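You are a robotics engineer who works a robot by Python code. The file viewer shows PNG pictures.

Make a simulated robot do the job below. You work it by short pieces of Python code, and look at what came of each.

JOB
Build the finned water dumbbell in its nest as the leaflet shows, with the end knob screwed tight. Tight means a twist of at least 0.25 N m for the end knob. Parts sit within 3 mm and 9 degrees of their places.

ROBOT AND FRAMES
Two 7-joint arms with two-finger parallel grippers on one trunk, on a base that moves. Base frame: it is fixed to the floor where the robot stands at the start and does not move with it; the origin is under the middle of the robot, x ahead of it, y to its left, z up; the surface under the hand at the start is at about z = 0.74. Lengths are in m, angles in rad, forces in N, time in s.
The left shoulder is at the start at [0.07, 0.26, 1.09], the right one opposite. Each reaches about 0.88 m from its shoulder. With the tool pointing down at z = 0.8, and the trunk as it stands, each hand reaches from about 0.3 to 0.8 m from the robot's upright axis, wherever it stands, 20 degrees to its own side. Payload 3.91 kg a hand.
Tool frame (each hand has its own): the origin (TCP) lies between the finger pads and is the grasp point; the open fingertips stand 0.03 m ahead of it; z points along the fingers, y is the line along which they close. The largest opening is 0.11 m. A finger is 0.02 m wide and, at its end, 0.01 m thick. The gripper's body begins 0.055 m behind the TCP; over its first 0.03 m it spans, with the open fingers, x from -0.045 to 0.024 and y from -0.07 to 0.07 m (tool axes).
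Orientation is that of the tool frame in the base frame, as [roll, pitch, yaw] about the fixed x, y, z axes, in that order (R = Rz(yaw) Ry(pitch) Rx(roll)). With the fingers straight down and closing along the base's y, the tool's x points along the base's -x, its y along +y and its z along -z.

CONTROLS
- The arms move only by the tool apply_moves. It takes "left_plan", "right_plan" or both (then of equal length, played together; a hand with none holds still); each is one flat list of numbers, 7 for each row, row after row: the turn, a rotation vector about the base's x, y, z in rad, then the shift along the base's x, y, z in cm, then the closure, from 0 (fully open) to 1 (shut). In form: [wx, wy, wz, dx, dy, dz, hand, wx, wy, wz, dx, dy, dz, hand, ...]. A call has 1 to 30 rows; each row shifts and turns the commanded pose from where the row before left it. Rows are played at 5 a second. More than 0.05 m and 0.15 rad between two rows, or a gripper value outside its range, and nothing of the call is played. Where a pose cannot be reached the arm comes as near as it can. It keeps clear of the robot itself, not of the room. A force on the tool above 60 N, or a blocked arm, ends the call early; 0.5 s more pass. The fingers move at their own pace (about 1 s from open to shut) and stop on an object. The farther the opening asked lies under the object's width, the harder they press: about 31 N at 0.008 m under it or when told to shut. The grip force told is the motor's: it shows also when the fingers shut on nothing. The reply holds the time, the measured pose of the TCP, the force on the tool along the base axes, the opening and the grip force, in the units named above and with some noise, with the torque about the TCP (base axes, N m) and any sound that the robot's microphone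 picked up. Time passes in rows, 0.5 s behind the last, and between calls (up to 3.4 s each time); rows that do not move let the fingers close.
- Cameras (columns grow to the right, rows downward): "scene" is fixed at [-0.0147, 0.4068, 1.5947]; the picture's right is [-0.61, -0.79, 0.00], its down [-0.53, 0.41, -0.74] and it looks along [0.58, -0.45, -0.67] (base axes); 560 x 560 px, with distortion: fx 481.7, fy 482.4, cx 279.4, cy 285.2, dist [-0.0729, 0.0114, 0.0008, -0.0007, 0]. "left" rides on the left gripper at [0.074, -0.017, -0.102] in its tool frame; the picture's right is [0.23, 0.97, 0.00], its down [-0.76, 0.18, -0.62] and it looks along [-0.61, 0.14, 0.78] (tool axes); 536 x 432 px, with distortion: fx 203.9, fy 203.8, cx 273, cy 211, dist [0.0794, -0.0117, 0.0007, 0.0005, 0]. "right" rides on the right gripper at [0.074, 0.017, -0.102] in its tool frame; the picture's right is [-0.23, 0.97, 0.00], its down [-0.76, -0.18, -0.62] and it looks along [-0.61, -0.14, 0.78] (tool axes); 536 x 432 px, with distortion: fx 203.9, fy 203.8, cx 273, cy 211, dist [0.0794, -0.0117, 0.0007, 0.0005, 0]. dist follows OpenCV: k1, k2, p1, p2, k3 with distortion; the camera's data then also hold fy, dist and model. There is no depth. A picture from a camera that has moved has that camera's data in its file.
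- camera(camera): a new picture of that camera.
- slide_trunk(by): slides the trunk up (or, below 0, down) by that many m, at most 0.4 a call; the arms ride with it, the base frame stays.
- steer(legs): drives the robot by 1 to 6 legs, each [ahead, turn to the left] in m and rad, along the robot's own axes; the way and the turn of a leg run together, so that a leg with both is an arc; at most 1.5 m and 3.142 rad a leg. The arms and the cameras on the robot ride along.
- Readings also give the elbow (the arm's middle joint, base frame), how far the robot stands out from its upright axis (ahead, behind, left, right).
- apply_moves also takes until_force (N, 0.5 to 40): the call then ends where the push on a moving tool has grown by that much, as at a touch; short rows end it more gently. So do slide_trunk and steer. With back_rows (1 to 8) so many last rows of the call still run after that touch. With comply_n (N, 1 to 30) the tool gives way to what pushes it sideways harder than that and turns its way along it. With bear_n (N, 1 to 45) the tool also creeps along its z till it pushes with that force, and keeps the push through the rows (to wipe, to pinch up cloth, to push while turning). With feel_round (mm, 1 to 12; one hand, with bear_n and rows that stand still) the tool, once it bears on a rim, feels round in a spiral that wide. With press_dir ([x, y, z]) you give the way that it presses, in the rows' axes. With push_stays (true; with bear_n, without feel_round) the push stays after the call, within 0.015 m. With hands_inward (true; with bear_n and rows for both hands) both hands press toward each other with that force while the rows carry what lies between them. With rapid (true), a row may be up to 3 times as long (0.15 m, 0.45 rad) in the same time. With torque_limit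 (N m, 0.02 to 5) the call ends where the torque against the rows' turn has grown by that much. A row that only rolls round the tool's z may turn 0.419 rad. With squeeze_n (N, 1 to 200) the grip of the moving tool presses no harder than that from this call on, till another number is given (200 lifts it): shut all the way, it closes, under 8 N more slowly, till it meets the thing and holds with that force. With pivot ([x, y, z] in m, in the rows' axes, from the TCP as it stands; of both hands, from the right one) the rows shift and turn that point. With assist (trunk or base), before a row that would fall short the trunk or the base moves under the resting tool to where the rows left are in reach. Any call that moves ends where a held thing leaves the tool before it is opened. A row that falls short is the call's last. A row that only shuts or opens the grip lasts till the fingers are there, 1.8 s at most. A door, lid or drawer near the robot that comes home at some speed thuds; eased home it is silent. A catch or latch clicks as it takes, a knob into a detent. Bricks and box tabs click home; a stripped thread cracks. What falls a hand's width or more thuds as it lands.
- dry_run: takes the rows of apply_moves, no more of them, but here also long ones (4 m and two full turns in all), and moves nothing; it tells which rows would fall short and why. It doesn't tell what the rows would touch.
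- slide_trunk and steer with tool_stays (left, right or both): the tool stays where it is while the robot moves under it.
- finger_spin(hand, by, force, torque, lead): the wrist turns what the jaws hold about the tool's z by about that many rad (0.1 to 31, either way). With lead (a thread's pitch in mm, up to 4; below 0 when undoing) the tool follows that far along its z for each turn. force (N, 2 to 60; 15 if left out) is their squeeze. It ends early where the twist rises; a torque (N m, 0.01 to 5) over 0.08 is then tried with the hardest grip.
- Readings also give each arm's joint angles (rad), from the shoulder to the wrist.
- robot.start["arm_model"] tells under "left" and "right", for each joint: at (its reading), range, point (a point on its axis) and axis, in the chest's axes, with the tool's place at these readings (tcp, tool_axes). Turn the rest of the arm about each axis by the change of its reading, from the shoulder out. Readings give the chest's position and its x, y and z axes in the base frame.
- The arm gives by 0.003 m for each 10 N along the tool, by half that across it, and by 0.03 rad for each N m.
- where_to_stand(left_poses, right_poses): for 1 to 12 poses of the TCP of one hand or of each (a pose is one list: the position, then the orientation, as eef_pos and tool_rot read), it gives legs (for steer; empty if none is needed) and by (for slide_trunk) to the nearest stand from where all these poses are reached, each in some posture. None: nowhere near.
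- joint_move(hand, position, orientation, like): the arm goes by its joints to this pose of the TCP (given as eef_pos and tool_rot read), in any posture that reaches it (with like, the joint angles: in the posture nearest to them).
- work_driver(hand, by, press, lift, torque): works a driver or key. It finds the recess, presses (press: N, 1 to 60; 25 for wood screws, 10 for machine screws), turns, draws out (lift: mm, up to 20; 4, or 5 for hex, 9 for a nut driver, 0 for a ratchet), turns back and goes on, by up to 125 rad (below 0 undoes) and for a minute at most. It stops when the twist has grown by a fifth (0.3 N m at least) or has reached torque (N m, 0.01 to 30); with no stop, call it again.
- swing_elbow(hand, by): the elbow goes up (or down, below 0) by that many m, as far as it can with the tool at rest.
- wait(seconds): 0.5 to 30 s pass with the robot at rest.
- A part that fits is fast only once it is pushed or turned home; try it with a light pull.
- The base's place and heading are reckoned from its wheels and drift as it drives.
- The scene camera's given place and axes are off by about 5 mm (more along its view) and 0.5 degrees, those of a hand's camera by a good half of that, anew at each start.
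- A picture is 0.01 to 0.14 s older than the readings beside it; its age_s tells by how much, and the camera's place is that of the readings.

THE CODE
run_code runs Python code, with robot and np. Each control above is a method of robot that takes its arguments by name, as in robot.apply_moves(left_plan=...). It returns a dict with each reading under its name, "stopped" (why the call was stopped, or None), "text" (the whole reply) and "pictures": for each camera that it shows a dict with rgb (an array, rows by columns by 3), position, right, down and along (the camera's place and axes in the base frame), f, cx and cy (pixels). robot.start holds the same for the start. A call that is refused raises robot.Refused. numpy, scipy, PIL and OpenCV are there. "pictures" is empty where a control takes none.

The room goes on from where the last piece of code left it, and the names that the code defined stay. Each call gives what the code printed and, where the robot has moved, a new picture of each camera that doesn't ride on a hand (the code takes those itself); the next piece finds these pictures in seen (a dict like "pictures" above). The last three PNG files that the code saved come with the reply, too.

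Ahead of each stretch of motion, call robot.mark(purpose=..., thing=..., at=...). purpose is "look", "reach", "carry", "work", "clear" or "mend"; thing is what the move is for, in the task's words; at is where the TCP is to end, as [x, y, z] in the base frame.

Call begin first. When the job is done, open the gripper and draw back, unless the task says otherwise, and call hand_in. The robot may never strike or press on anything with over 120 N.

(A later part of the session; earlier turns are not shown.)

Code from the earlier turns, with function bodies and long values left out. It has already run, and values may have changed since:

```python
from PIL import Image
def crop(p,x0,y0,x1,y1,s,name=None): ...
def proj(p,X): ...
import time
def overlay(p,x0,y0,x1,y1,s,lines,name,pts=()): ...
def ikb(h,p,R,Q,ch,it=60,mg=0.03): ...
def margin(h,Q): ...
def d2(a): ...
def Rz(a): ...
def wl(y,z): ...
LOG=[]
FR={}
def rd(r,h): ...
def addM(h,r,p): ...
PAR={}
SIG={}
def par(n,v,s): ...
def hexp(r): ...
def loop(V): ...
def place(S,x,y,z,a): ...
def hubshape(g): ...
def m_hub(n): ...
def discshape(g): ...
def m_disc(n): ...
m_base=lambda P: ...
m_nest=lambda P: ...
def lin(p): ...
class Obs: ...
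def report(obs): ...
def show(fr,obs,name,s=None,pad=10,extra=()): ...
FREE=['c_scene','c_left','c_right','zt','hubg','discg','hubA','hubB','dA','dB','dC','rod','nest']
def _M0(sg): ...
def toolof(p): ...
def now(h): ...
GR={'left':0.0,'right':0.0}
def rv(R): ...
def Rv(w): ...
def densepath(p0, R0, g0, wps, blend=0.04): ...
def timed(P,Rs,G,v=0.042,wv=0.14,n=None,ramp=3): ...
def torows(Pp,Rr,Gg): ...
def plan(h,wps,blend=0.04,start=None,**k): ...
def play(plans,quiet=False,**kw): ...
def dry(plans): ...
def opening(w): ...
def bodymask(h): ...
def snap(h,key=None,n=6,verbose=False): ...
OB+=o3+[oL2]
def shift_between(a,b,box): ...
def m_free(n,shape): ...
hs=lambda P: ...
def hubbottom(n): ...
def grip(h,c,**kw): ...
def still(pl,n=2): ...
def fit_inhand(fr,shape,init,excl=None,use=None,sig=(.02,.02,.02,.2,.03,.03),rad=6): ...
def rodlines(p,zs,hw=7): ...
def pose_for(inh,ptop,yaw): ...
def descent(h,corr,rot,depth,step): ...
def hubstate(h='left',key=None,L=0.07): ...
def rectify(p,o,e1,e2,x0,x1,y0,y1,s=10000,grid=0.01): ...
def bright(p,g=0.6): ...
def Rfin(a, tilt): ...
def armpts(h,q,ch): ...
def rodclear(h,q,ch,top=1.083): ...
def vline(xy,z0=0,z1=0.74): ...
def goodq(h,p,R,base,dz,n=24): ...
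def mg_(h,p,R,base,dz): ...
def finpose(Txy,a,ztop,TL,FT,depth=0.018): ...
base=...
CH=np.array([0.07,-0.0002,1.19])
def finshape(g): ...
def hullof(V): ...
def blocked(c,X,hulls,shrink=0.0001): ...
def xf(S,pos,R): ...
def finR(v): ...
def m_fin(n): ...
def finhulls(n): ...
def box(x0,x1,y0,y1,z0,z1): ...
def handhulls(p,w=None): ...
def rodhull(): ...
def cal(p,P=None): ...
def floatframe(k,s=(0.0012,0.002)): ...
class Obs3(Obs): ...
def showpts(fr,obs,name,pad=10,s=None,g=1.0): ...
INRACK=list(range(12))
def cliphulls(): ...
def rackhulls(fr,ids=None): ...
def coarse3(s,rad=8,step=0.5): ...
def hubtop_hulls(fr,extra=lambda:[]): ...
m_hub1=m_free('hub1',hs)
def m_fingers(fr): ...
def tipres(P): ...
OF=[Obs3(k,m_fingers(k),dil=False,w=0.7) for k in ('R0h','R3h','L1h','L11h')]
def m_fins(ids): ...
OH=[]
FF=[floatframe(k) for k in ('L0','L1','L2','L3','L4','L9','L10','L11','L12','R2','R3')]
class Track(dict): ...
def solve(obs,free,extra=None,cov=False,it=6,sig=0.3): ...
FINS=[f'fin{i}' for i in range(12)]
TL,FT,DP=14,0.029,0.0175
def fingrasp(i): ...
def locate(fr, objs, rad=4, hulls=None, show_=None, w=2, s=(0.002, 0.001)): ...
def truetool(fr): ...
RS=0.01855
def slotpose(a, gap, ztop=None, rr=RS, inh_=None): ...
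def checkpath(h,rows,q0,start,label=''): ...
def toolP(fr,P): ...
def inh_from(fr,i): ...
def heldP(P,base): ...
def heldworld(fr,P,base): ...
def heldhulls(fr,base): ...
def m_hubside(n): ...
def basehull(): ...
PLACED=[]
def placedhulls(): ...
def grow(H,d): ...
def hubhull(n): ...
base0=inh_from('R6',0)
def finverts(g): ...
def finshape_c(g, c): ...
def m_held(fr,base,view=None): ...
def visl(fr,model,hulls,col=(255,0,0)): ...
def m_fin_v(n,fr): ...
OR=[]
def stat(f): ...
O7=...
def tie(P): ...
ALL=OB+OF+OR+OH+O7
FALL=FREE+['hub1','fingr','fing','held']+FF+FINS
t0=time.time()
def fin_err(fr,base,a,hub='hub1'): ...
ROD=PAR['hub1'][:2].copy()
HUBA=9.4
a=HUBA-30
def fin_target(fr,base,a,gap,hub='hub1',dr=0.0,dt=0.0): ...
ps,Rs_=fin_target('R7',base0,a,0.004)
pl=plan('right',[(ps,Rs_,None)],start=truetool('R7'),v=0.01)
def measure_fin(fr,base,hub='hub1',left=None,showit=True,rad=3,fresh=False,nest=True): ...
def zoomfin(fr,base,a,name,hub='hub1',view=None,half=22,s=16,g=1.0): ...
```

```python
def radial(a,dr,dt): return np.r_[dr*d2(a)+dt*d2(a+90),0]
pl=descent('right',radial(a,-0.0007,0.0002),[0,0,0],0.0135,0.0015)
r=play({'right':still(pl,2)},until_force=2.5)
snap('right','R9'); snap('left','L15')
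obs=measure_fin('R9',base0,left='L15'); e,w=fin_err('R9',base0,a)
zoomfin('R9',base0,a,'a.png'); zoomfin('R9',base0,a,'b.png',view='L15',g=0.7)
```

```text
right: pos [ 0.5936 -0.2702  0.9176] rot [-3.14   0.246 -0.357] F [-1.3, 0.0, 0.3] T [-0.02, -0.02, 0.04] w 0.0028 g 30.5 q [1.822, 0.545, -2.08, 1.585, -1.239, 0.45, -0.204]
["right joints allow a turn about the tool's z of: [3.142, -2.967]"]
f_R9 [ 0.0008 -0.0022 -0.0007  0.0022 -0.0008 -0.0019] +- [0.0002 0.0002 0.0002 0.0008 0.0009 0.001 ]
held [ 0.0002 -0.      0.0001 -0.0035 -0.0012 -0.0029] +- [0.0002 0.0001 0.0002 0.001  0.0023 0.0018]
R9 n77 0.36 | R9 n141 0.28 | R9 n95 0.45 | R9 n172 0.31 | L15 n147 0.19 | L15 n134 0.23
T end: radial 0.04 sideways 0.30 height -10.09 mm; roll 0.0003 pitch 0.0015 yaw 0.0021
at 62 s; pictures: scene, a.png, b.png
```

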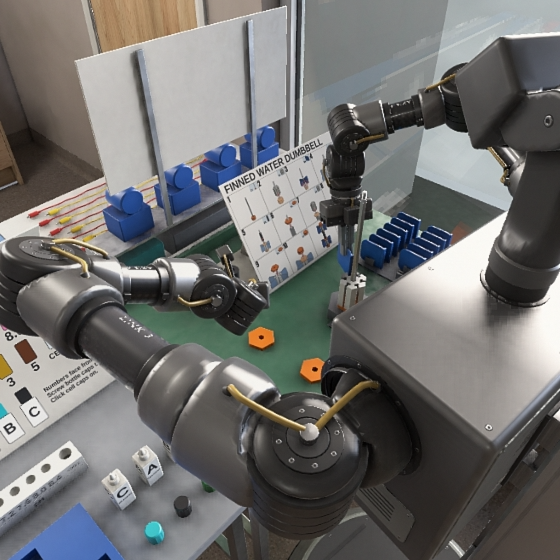

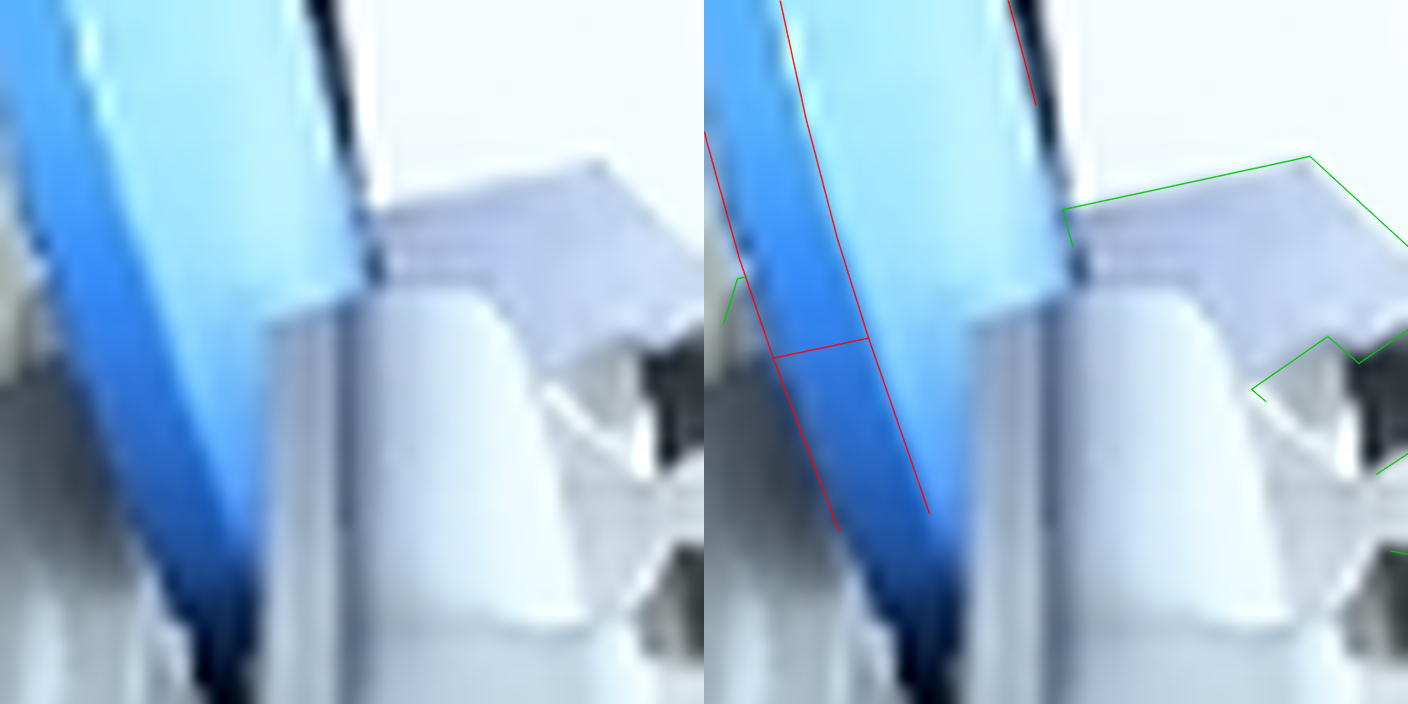

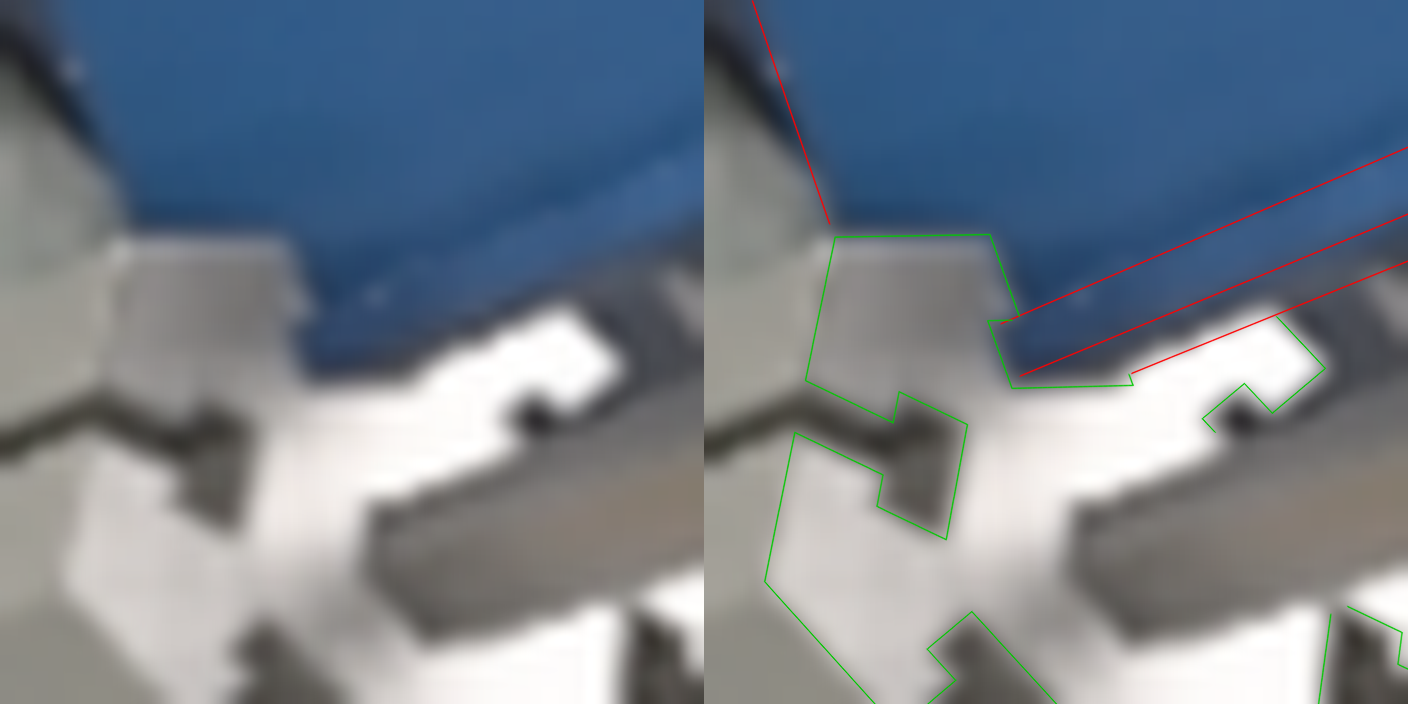

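```python
pl=np.vstack([descent('right',radial(a,0,-0.0002),[0,0,0],0.055,0.005),descent('right',[0,0,0],[0,0,0],0.009,0.0015)])
r=play({'right':pl},until_force=3.5)
snap('right','R10'); snap('left','L16')
obs=measure_fin('R10',base0,left='L16'); e,w=fin_err('R10',base0,a)
print(rodclear('right',np.array(r['right_joint angles']),CH))
crop(FR['L16'],380,110,536,240,8,'b.png')
```

```text
right: pos [ 0.5933 -0.2685  0.8576] rot [-3.14   0.248 -0.357] F [-0.8, 0.0, 0.0] T [-0.03, 0.06, 0.01] w 0.0028 g 31.0 q [1.709, 0.524, -2.119, 1.529, -1.148, 0.38, -0.222]
STOPPED stopped in row 17 (right hand): the force on the tool changed by as much as was asked; the commanded pose now lies on the row's line, as far along as the tool got
["right joints allow a turn about the tool's z of: [3.316, -2.967]", "stopped in row 17 (right hand): the force on the tool changed by as much as was asked; the commanded pose now lies on the row's line, as far along as the tool got"]
f_R10 [-0.0007 -0.0016 -0.0009  0.0037 -0.0022 -0.0018] +- [0.0002 0.0002 0.0001 0.0008 0.001  0.001 ]
held [ 0.0009 -0.0001  0.0007 -0.0017  0.0006 -0.0041] +- [0.0001 0.0001 0.0002 0.0009 0.0025 0.0019]
R10 n58 0.32 | R10 n116 0.38 | R10 n76 0.57 | R10 n178 0.30 | L16 n179 0.18 | L16 n67 0.19
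T end: radial -0.07 sideways 0.41 height -70.38 mm; roll 0.0035 pitch 0.0015 yaw -0.0001
0.015912463014092947
at 65 s; pictures: scene, b.png
```

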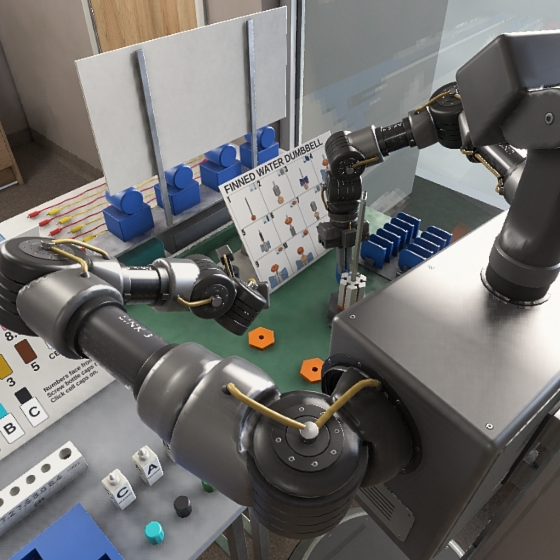

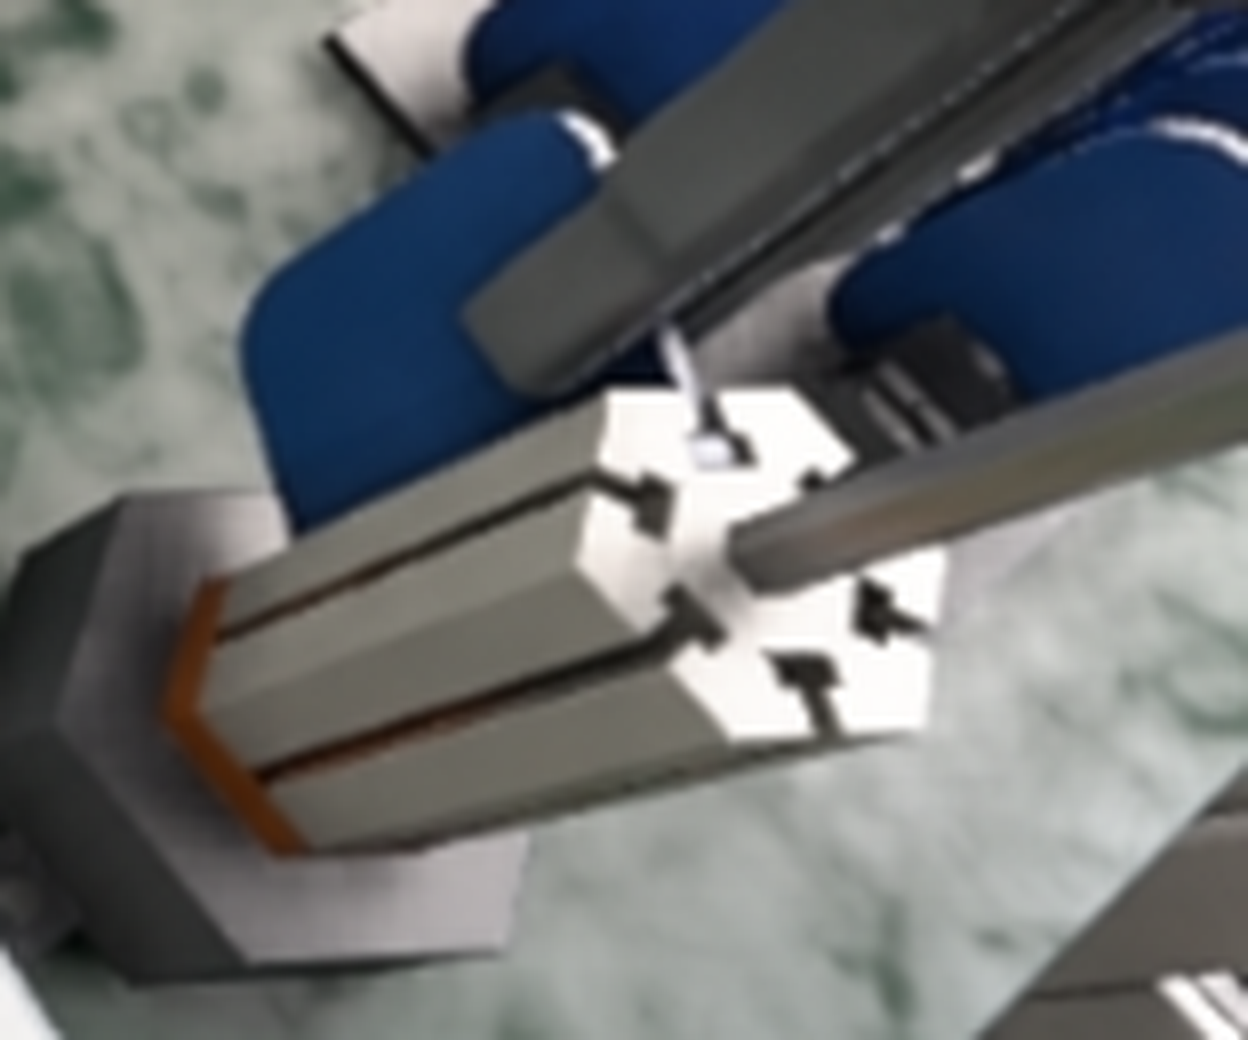

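```python
bnew=inh_from('R6',0); hp=heldP(PAR,base0); print('offset vs fresh grasp estimate',bnew[1].T@(hp[0]-bnew[0]),rv(bnew[1].T@hp[1]))
def polar(ang,r_,z): return np.r_[ROD+r_*d2(ang),z]
def around(a0,a1,r_,z,step=35):
    n=max(1,int(np.ceil(abs(a1-a0)/step))); return [(polar(x,r_,z),Rfin(x,TL),None) for x in np.linspace(a0,a1,n+1)]
def to_rack_wps(st,a,i,zc=0.905):
    pg,Rg=fingrasp(i); w=[(st[0]+np.r_[0.008*d2(a),0.038],st[1],None)]
    if a>20: w+=around(a-12,9,0.095,zc)+[(polar(-35,0.14,zc),Rg,None)]
    elif a<-100: w+=[(polar(a+15,0.10,zc),Rfin(a+15,TL),None),(polar(-90,0.15,zc),Rfin(-60,TL),None)]
    elif a<-50: w+=[(polar(a,0.12,zc),Rfin(a+15,TL),None)]
    else: w+=[(polar(a-15,0.11,zc),Rfin(a+10,TL),None)]
    return w+[(pg+[0,0,0.05],Rg,None),(pg,Rg,None)],pg,Rg
def release_and_next(fr,a,i,thing):
    st=truetool(fr); w,pg,Rg=to_rack_wps(st,a,i)
    GR['right']=opening(0.018); pl=plan('right',w,start=st,blend=0.03,v=0.035,ramp=4)
    checkpath('right',pl,LOG[-1]['right_joint angles'],st)
    robot.mark(purpose='clear',thing='fin',at=list(w[0][0]))
    grip('right',opening(0.018),quiet=True); PLACED.append((a,PAR['hub1'][2]))
    robot.mark(purpose='reach',thing=thing,at=list(pg))
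    return pl,pg,Rg
NF=[10]
def newkey(h):
    NF[0]+=10; return f'{h[0].upper()}x{NF[0]}'
def rack_look(i,ids=None,showit='a.png'):
    k=newkey('right'); snap('right',k); ids=ids or [j for j in INRACK if abs(j%6-i%6)<=3]
    kk=floatframe(k,(0.0015,0.0012)); obs=[Obs3(k,m_fin_v(f'fin{j}',k),rackhulls(k),dil=False,thr=8) for j in ids]
    o=Obs3(k,m_fins(ids),rackhulls(k),dil=False,thr=10,w=2); o.coarse(4); solve([o],[kk],it=3)
    for rad_ in (1.5,1.2,1.0):
        for o in obs: o.assoc(rad_)
        solve(obs,[kk],it=3)
    print(k,PAR[kk]); report([o for o in obs if len(o.I)])
    if showit: showpts(k,obs,showit,s=4)
    return k
pl,pg,Rg=release_and_next('R10',a,1,'second fin')
print(dry({'right':pl}))
r=play({'right':still(pl,2)})
k=rack_look(1); print('off grasp',Rz(np.radians(9)).T@(truetool(k)[0]-pg))
```

```text
offset vs fresh grasp estimate [ 0.     -0.0003  0.0004] [-0.0019  0.0005 -0.0036]
 rows 12 rod clear 0.018 margin 0.12 err 0.0 q end [ 1.78  0.78 -2.45  1.47 -1.08  0.33 -1.09]
["right joints allow a turn about the tool's z of: [3.316, -2.967]"]
every row is in reach
right: pos [ 0.5478 -0.4787  0.8235] rot [3.14  0.247 0.155] F [-0.3, 0.8, -0.3] T [-0.03, 0.0, 0.0] w 0.0178 g 0.1 q [1.702, 0.827, -2.285, 1.443, -1.194, 0.267, -1.14]
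["right joints allow a turn about the tool's z of: [4.189, -1.92]"]
Rx20 [ 0.0013 -0.0008 -0.0012  0.0004 -0.0001  0.0011]
Rx20 n173 0.53 | Rx20 n210 0.28 | Rx20 n274 0.21 | Rx20 n304 0.23 | Rx20 n197 0.31 | Rx20 n178 0.51 | Rx20 n175 0.30 | Rx20 n139 0.28
off grasp [0.0008 0.     0.0005]
at 69 s; pictures: scene, a.png
```

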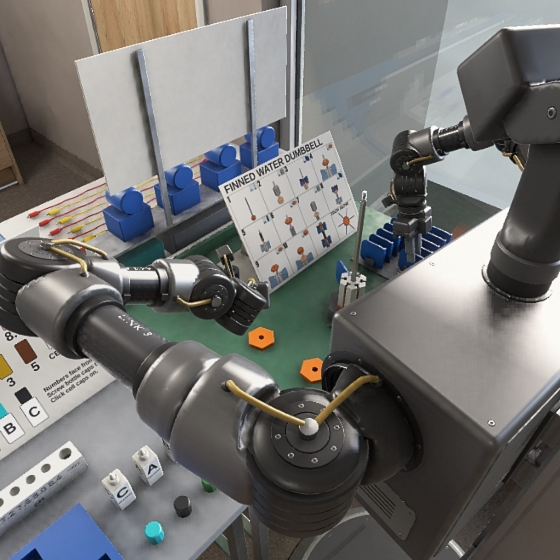

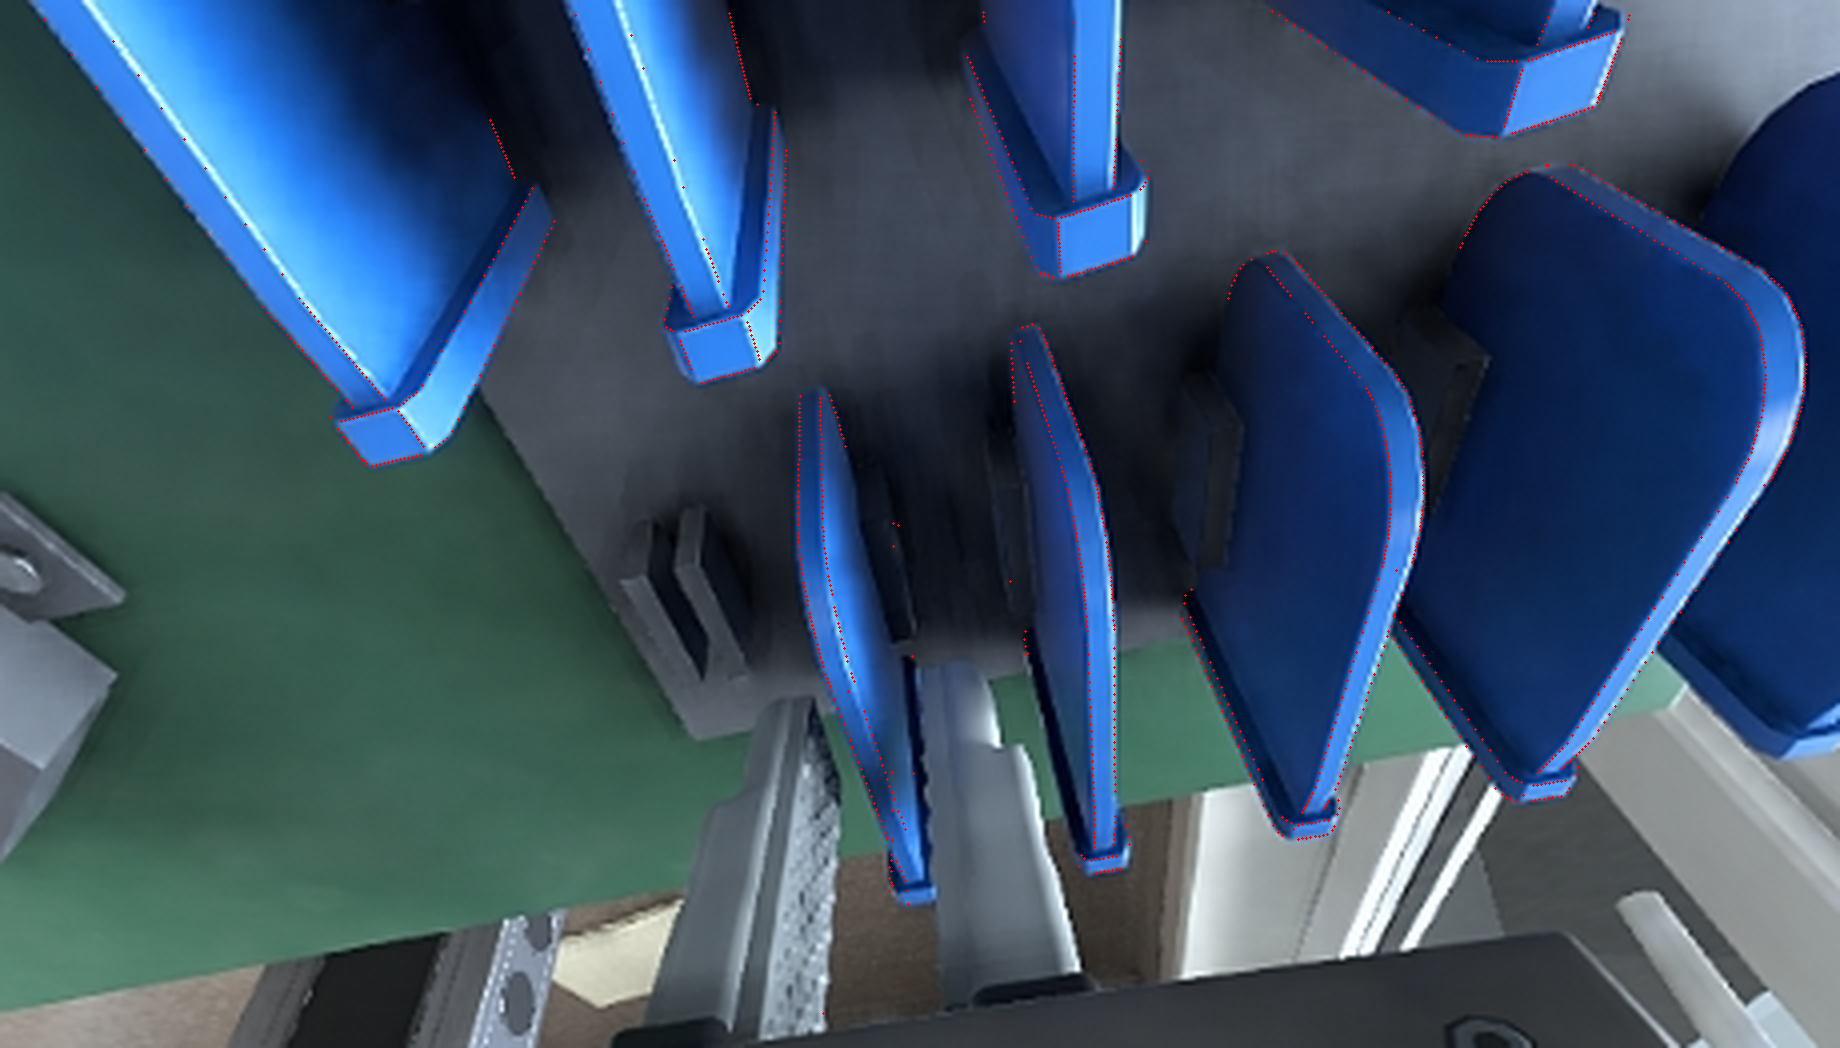

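```python
HP0=heldP(PAR,base0); B00=inh_from('R6',0)
def newbase(k,i):
    b=inh_from(k,i); d=B00[1].T@(b[0]-B00[0]); w=rv(B00[1].T@b[1])
    return HP0[0]+HP0[1]@np.array([d[0],0,d[2]]),HP0[1]@Rv([0,w[1],0])
def to_slot_wps(st,a,ps,Rs_):
    zc=ps[2]+0.012; w=[(st[0]+[0,0,0.092],st[1],None)]
    if a>20: w+=[(polar(-35,0.14,zc),st[1],None)]+around(9,a-8,0.088,zc)
    elif a<-100: w+=[(polar(-90,0.15,zc),Rfin(-60,TL),None),(polar(a+12,0.095,zc),Rfin(a+12,TL),None)]
    else: w+=[(polar(a,0.115,zc),Rfin(a+8,TL),None)]
    return w+[(ps+np.r_[0.004*d2(a),0.012],Rs_,None),(ps,Rs_,None)]
def grab_and_carry(i,a,thing,gap=0.007):
    global base,kr,kl
    r=grip('right',1.0,quiet=True); assert 0.0015<r['right_width']<0.0045,r['right_width']
    k=rack_look(i,ids=[j for j in INRACK if j!=i and abs(j%6-i%6)<=3],showit=None); base=newbase(k,i); INRACK.remove(i)
    par('held',np.zeros(6),np.array([.0003,.0003,.0003,.005,.002,.004]))
    st=truetool(k); ps,Rs_=fin_target(k,base,a,gap)
    pl=plan('right',to_slot_wps(st,a,ps,Rs_),start=st,blend=0.03,v=0.035,ramp=4)
    checkpath('right',pl,r['right_joint angles'],st); d=dry({'right':pl}); assert d=='every row is in reach',d
    robot.mark(purpose='carry',thing=thing,at=list(ps-[0,0,0.07+gap]))
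    play({'right':still(pl,3)})
def look_slot(a,hub='hub1',useleft=True):
    global kr,kl,e,w
    kr=newkey('right'); snap('right',kr)
    PAR['held'][:]=0; measure_fin(kr,base,hub=hub,showit=not useleft); e,w=fin_err(kr,base,a,hub)
    if useleft:
        kl=newkey('left'); snap('left',kl); measure_fin(kr,base,hub=hub,left=kl); e,w=fin_err(kr,base,a,hub)
        zoomfin(kr,base,a,'b.png',hub=hub,view=kl,g=0.7,half=26,s=12)
    zoomfin(kr,base,a,'a.png',hub=hub,half=30,s=11)
a=HUBA+30
grab_and_carry(1,a,'second fin'); look_slot(a)
```

```text
["right joints allow a turn about the tool's z of: [4.189, -1.92]"]
Rx30 [-0.0009  0.0001 -0.0004  0.0003  0.0002  0.0016]
Rx30 n202 0.29 | Rx30 n272 0.20 | Rx30 n306 0.27 | Rx30 n200 0.25 | Rx30 n172 0.50 | Rx30 n173 0.29 | Rx30 n141 0.25 | Rx30 n1 0.80
 rows 18 rod clear 0.018 margin 0.06 err 0.0 q end [ 1.86  0.32 -2.08  1.62 -1.35  0.38 -1.04]
right: pos [ 0.5839 -0.2163  0.9372] rot [-3.135  0.237  0.685] F [-0.7, -1.3, -0.3] T [0.01, -0.02, -0.02] w 0.0027 g 30.7 q [1.906, 0.302, -2.178, 1.655, -1.246, 0.421, -0.997]
["right joints allow a turn about the tool's z of: [4.014, -2.094]"]
T end: radial -0.17 sideways 0.77 height 8.85 mm; roll 0.0037 pitch -0.0054 yaw -0.0067
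f_Rx40 [ 0.0009  0.0001 -0.0008 -0.0003  0.0002 -0.0001] +- [0.0002 0.0002 0.0002 0.0009 0.0008 0.001 ]
held [ 0.0001  0.0002 -0.0001 -0.0016 -0.0003 -0.001 ] +- [0.0001 0.0001 0.0002 0.001  0.0017 0.0016]
Rx40 n84 0.26 | Rx40 n125 0.33 | Rx40 n75 0.40 | Rx40 n173 0.35 | Lx50 n127 0.14 | Lx50 n151 0.37
T end: radial -0.20 sideways 0.78 height 8.53 mm; roll 0.0034 pitch -0.0042 yaw -0.0062
at 74 s; pictures: scene, b.png, a.png
```

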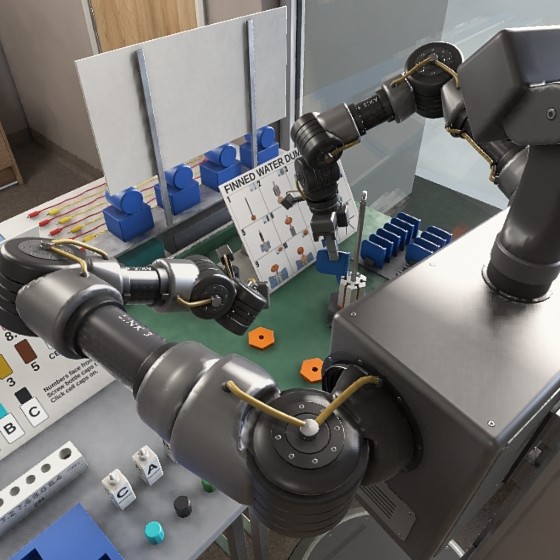

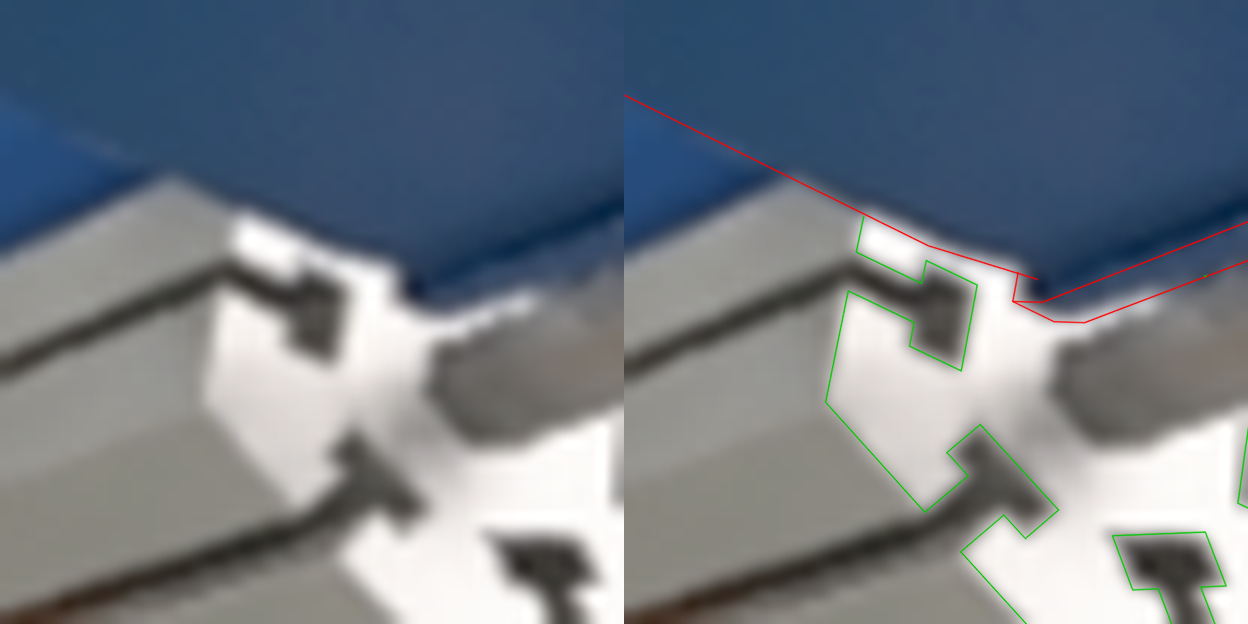

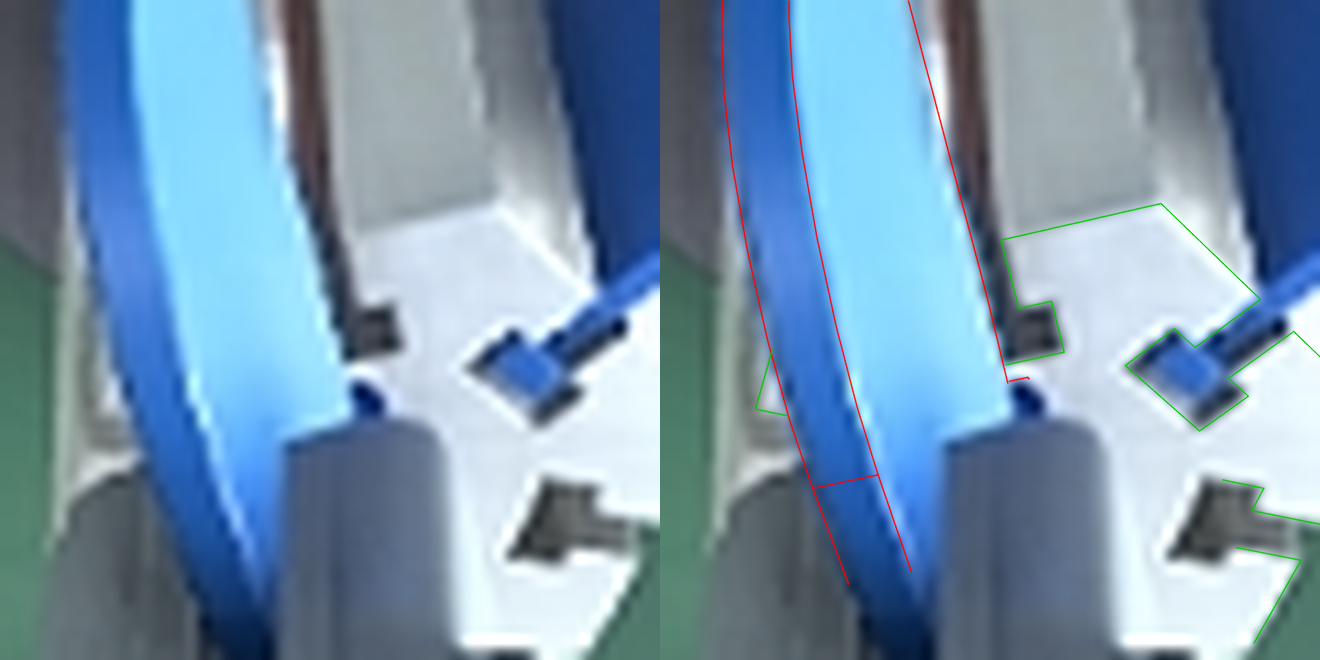

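```python
def insert(a,hub='hub1',uf=3):
    global r,kr,e,w
    ps,Rs_=fin_target(kr,base,a,e[2],hub); st=truetool(kr); h0=e[2]; z0=st[0][2]
    pl=np.vstack([descent('right',ps-st[0],rv(Rs_@st[1].T),h0+0.005,0.0016),descent('right',[0,0,0],[0,0,0],0.06,0.005),descent('right',[0,0,0],[0,0,0],0.009,0.0015)])
    r=play({'right':pl},until_force=uf)
    kr=newkey('right'); snap('right',kr); measure_fin(kr,base,hub=hub,showit=False); e,w=fin_err(kr,base,a,hub)
    return e[2]<-0.068
ok=insert(a); print(ok)
if ok:
    pl,pg,Rg=release_and_next(kr,a,2,'third fin'); d=dry({'right':pl}); assert d=='every row is in reach',d
    r=play({'right':still(pl,2)}); k=rack_look(2,showit=None); print('off grasp',Rz(np.radians(9)).T@(truetool(k)[0]-pg))
    crop(FR[k],0,0,536,300,2,'a.png'); crop(snap('left'),360,100,536,250,6,'b.png')
```

```text
right: pos [ 0.5858 -0.2152  0.8572] rot [-3.137  0.246  0.693] F [-0.4, 0.6, 0.6] T [-0.02, 0.0, 0.01] w 0.0027 g 30.6 q [1.758, 0.262, -2.243, 1.567, -1.157, 0.323, -1.014]
STOPPED stopped in row 27 (right hand): the force on the tool changed by as much as was asked; the commanded pose now lies on the row's line, as far along as the tool got
["right joints allow a turn about the tool's z of: [4.014, -2.094]", "stopped in row 27 (right hand): the force on the tool changed by as much as was asked; the commanded pose now lies on the row's line, as far along as the tool got"]
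T end: radial -0.39 sideways -0.26 height -70.23 mm; roll 0.0040 pitch 0.0074 yaw 0.0002
True
 rows 18 rod clear 0.02 margin 0.11 err 0.0 q end [ 1.76  0.81 -2.45  1.35 -1.1   0.37 -1.21]
["right joints allow a turn about the tool's z of: [4.014, -2.094]"]
right: pos [ 0.5526 -0.5139  0.8255] rot [3.141 0.243 0.164] F [0.2, -0.4, -0.3] T [0.01, -0.02, 0.04] w 0.0181 g 0.1 q [1.717, 0.84, -2.334, 1.344, -1.189, 0.314, -1.258]
["right joints allow a turn about the tool's z of: [4.363, -1.745]"]
Rx70 [ 0.0005 -0.0005 -0.0013 -0.0007 -0.0004 -0.0004]
Rx70 n182 0.45 | Rx70 n212 0.32 | Rx70 n283 0.22 | Rx70 n299 0.35 | Rx70 n152 0.35 | Rx70 n204 0.42 | Rx70 n189 0.49 | Rx70 n183 0.57 | Rx70 n106 0.49
off grasp [ 0.0004 -0.0002 -0.0003]
at 85 s; pictures: scene, a.png, b.png
```

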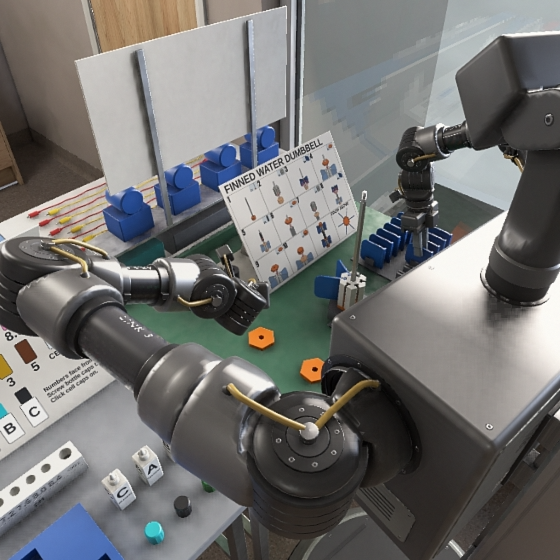

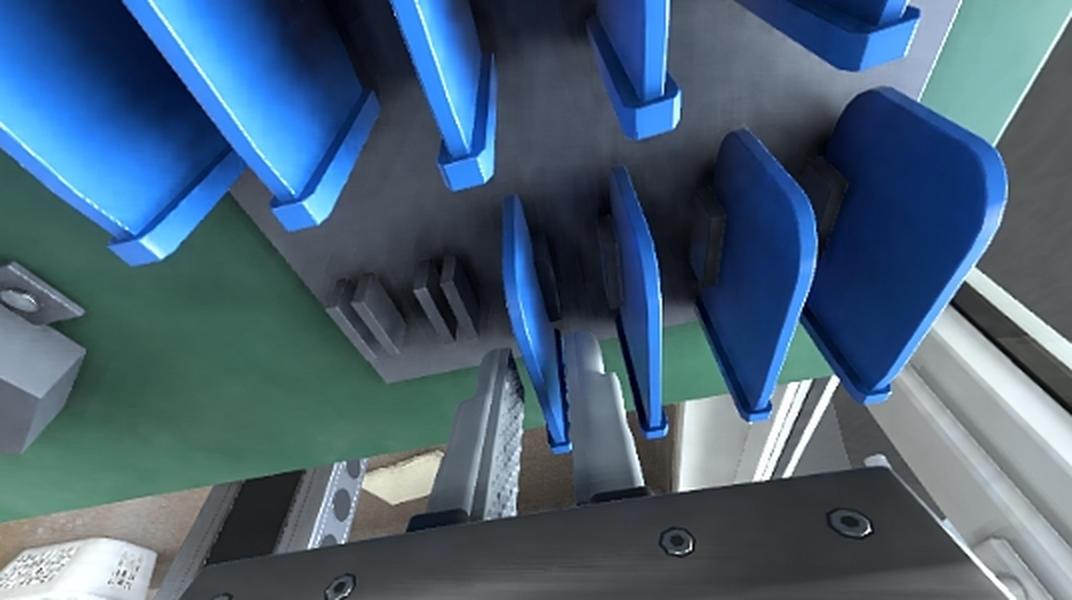

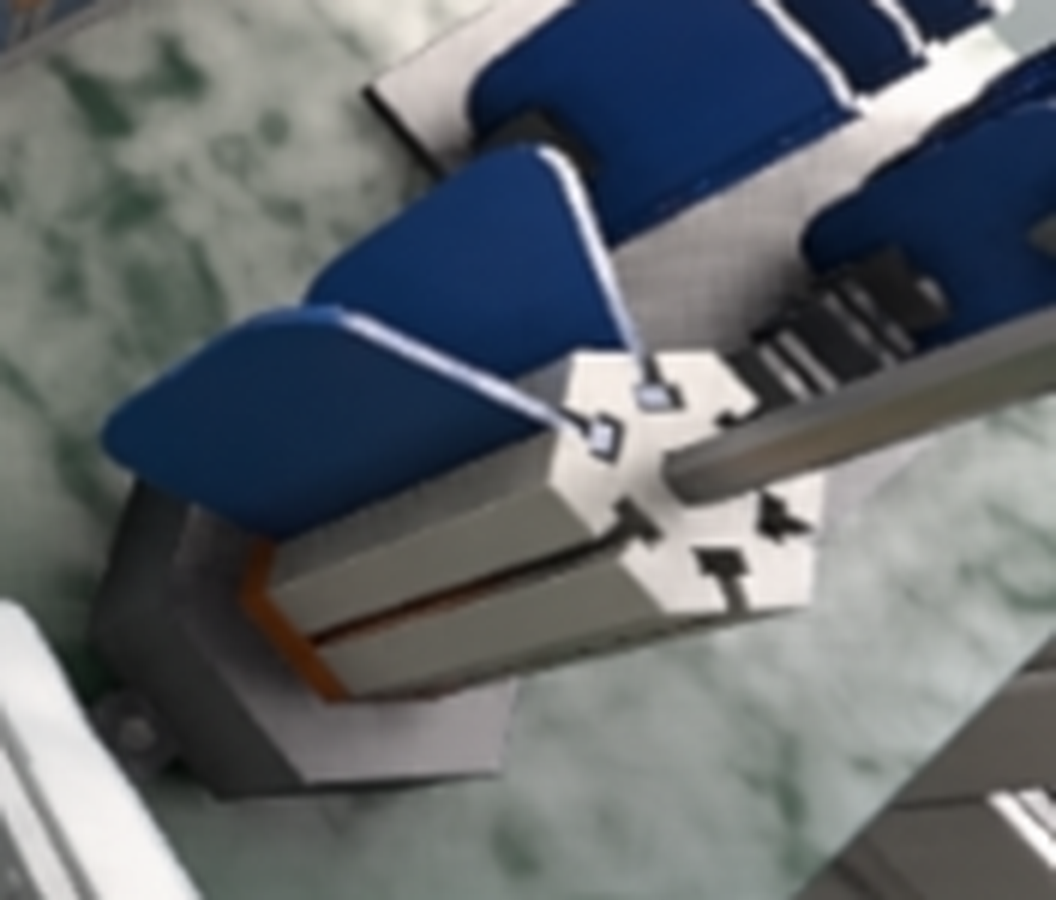

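```python
from scipy.spatial import cKDTree
def fingerpts(p,R,w=0.085):
    return xf(np.array([[x,s*(w/2+0.016),z] for x in (-.01,.01) for s in (1,-1) for z in np.linspace(-.055,.03,6)]),p,R)
def otherclear(rows,st,q0,h='right'):
    oh='left' if h=='right' else 'right'; qo=np.array(LOG[-1][oh+'_joint angles']); po,Ro=now(oh)
    T=cKDTree(np.vstack([armpts(oh,qo,CH),fingerpts(po,Ro,LOG[-1][oh+'_width'])])); p,R=st; q=np.array(q0); out=[]
    for row in rows:
        p=p+row[3:6]/100; R=Rv(row[:3])@R; q=ikb(h,p,R,q,CH,it=12)[0][0]
        out.append(T.query(np.vstack([armpts(h,q,CH),fingerpts(p,R,0.02)]))[0].min())
    return np.round(out,3)
st=truetool(k)
for a_ in (HUBA+90,HUBA+150,HUBA-150):
    ps,Rs_=fin_target(k,base,a_,0.007); pl=plan('right',to_slot_wps(st,a_,ps,Rs_)+[(ps-[0,0,0.077],Rs_,None)],start=st,blend=0.03,v=0.035,ramp=4)
    checkpath('right',pl,LOG[-1]['right_joint angles'],st); print(otherclear(pl,st,LOG[-1]['right_joint angles']))
```

```text
rows 28 rod clear 0.018 margin 0.06 err 0.0 q end [ 1.78  0.23 -2.2   1.95 -1.2  -0.03 -1.66]
[0.396 0.399 0.401 0.399 0.372 0.344 0.317 0.291 0.268 0.244 0.213 0.181 0.151 0.135 0.122 0.112 0.106 0.101 0.094 0.094 0.078 0.056 0.045 0.062 0.061 0.053
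 0.056 0.054]
 rows 36 rod clear 0.016 margin 0.06 err 0.0 q end [ 1.76  0.44 -2.19  2.29 -1.18 -0.42 -2.58]
[0.396 0.399 0.401 0.4   0.373 0.345 0.319 0.293 0.27  0.247 0.217 0.186 0.155 0.137 0.124 0.113 0.107 0.103 0.096 0.093 0.084 0.061 0.046 0.047 0.044 0.056
 0.07  0.093 0.104 0.116 0.131 0.145 0.149 0.147 0.146 0.146]
 rows 27 rod clear 0.018 margin 0.08 err 0.0 q end [ 1.59  0.92 -1.93  2.23 -1.08 -0.33  2.11]
[0.396 0.399 0.401 0.402 0.394 0.386 0.372 0.358 0.346 0.335 0.326 0.319 0.313 0.312 0.311 0.311 0.312 0.31  0.297 0.281 0.267 0.246 0.213 0.204 0.207 0.208
 0.208]
at 85 s; pictures: none, as the robot has not moved
```

```python
def fitplan(h,wps,st,nmax=27,**k):
    for v,wv,ramp in ((0.035,0.14,4),(0.042,0.148,3),(0.048,0.149,2.5)):
        pl=plan(h,wps,start=st,v=v,wv=wv,ramp=ramp,**k)
        if len(pl)<=nmax: break
    return pl
def grab_and_carry(i,a,thing,gap=0.007):
    global base,kr,kl
    r=grip('right',1.0,quiet=True); assert 0.0015<r['right_width']<0.0045,r['right_width']
    k=rack_look(i,ids=[j for j in INRACK if j!=i and abs(j%6-i%6)<=3],showit=None); base=newbase(k,i); INRACK.remove(i)
    par('held',np.zeros(6),np.array([.0003,.0003,.0003,.005,.002,.004]))
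    st=truetool(k); ps,Rs_=fin_target(k,base,a,gap)
    pl=fitplan('right',to_slot_wps(st,a,ps,Rs_),st,blend=0.03)
    checkpath('right',pl,r['right_joint angles'],st); d=dry({'right':pl}); assert d=='every row is in reach',d
    robot.mark(purpose='carry',thing=thing,at=list(ps-[0,0,0.07+gap]))
    play({'right':still(pl,3)})
a=HUBA+90
grab_and_carry(2,a,'third fin'); look_slot(a)
```

```text
["right joints allow a turn about the tool's z of: [4.363, -1.745]"]
Rx80 [ 0.0002 -0.0011 -0.001   0.0008 -0.0008  0.0003]
Rx80 n200 0.26 | Rx80 n282 0.25 | Rx80 n302 0.38 | Rx80 n152 0.37 | Rx80 n197 0.44 | Rx80 n168 0.43 | Rx80 n163 0.43 | Rx80 n106 0.48 | Rx80 n1 0.74
 rows 26 rod clear 0.017 margin 0.06 err 0.0 q end [ 1.95  0.27 -2.13  2.03 -1.25  0.12 -1.64]
right: pos [ 0.5334 -0.1959  0.934 ] rot [-3.139  0.238  1.735] F [1.2, -0.2, -0.2] T [-0.01, -0.02, -0.02] w 0.0032 g 30.7 q [1.998, 0.239, -2.206, 2.04, -1.169, 0.145, -1.627]
["right joints allow a turn about the tool's z of: [4.538, -1.396]"]
T end: radial 1.98 sideways 0.46 height 7.65 mm; roll 0.0004 pitch -0.0042 yaw 0.0000
f_Rx90 [-0.0002  0.0002 -0.0003 -0.0001 -0.0023 -0.0007] +- [0.0002 0.0003 0.0002 0.001  0.0008 0.0009]
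held [ 0.0001 -0.0001  0.0001  0.0012 -0.0007  0.001 ] +- [0.0001 0.0001 0.0002 0.001  0.0018 0.0015]
Rx90 n85 0.14 | Rx90 n117 0.29 | Rx90 n68 0.53 | Rx90 n176 0.39 | Lx100 n94 0.24 | Lx100 n145 0.25
T end: radial 1.97 sideways 0.45 height 7.67 mm; roll 0.0002 pitch -0.0048 yaw -0.0005
at 91 s; pictures: scene, b.png, a.png
```

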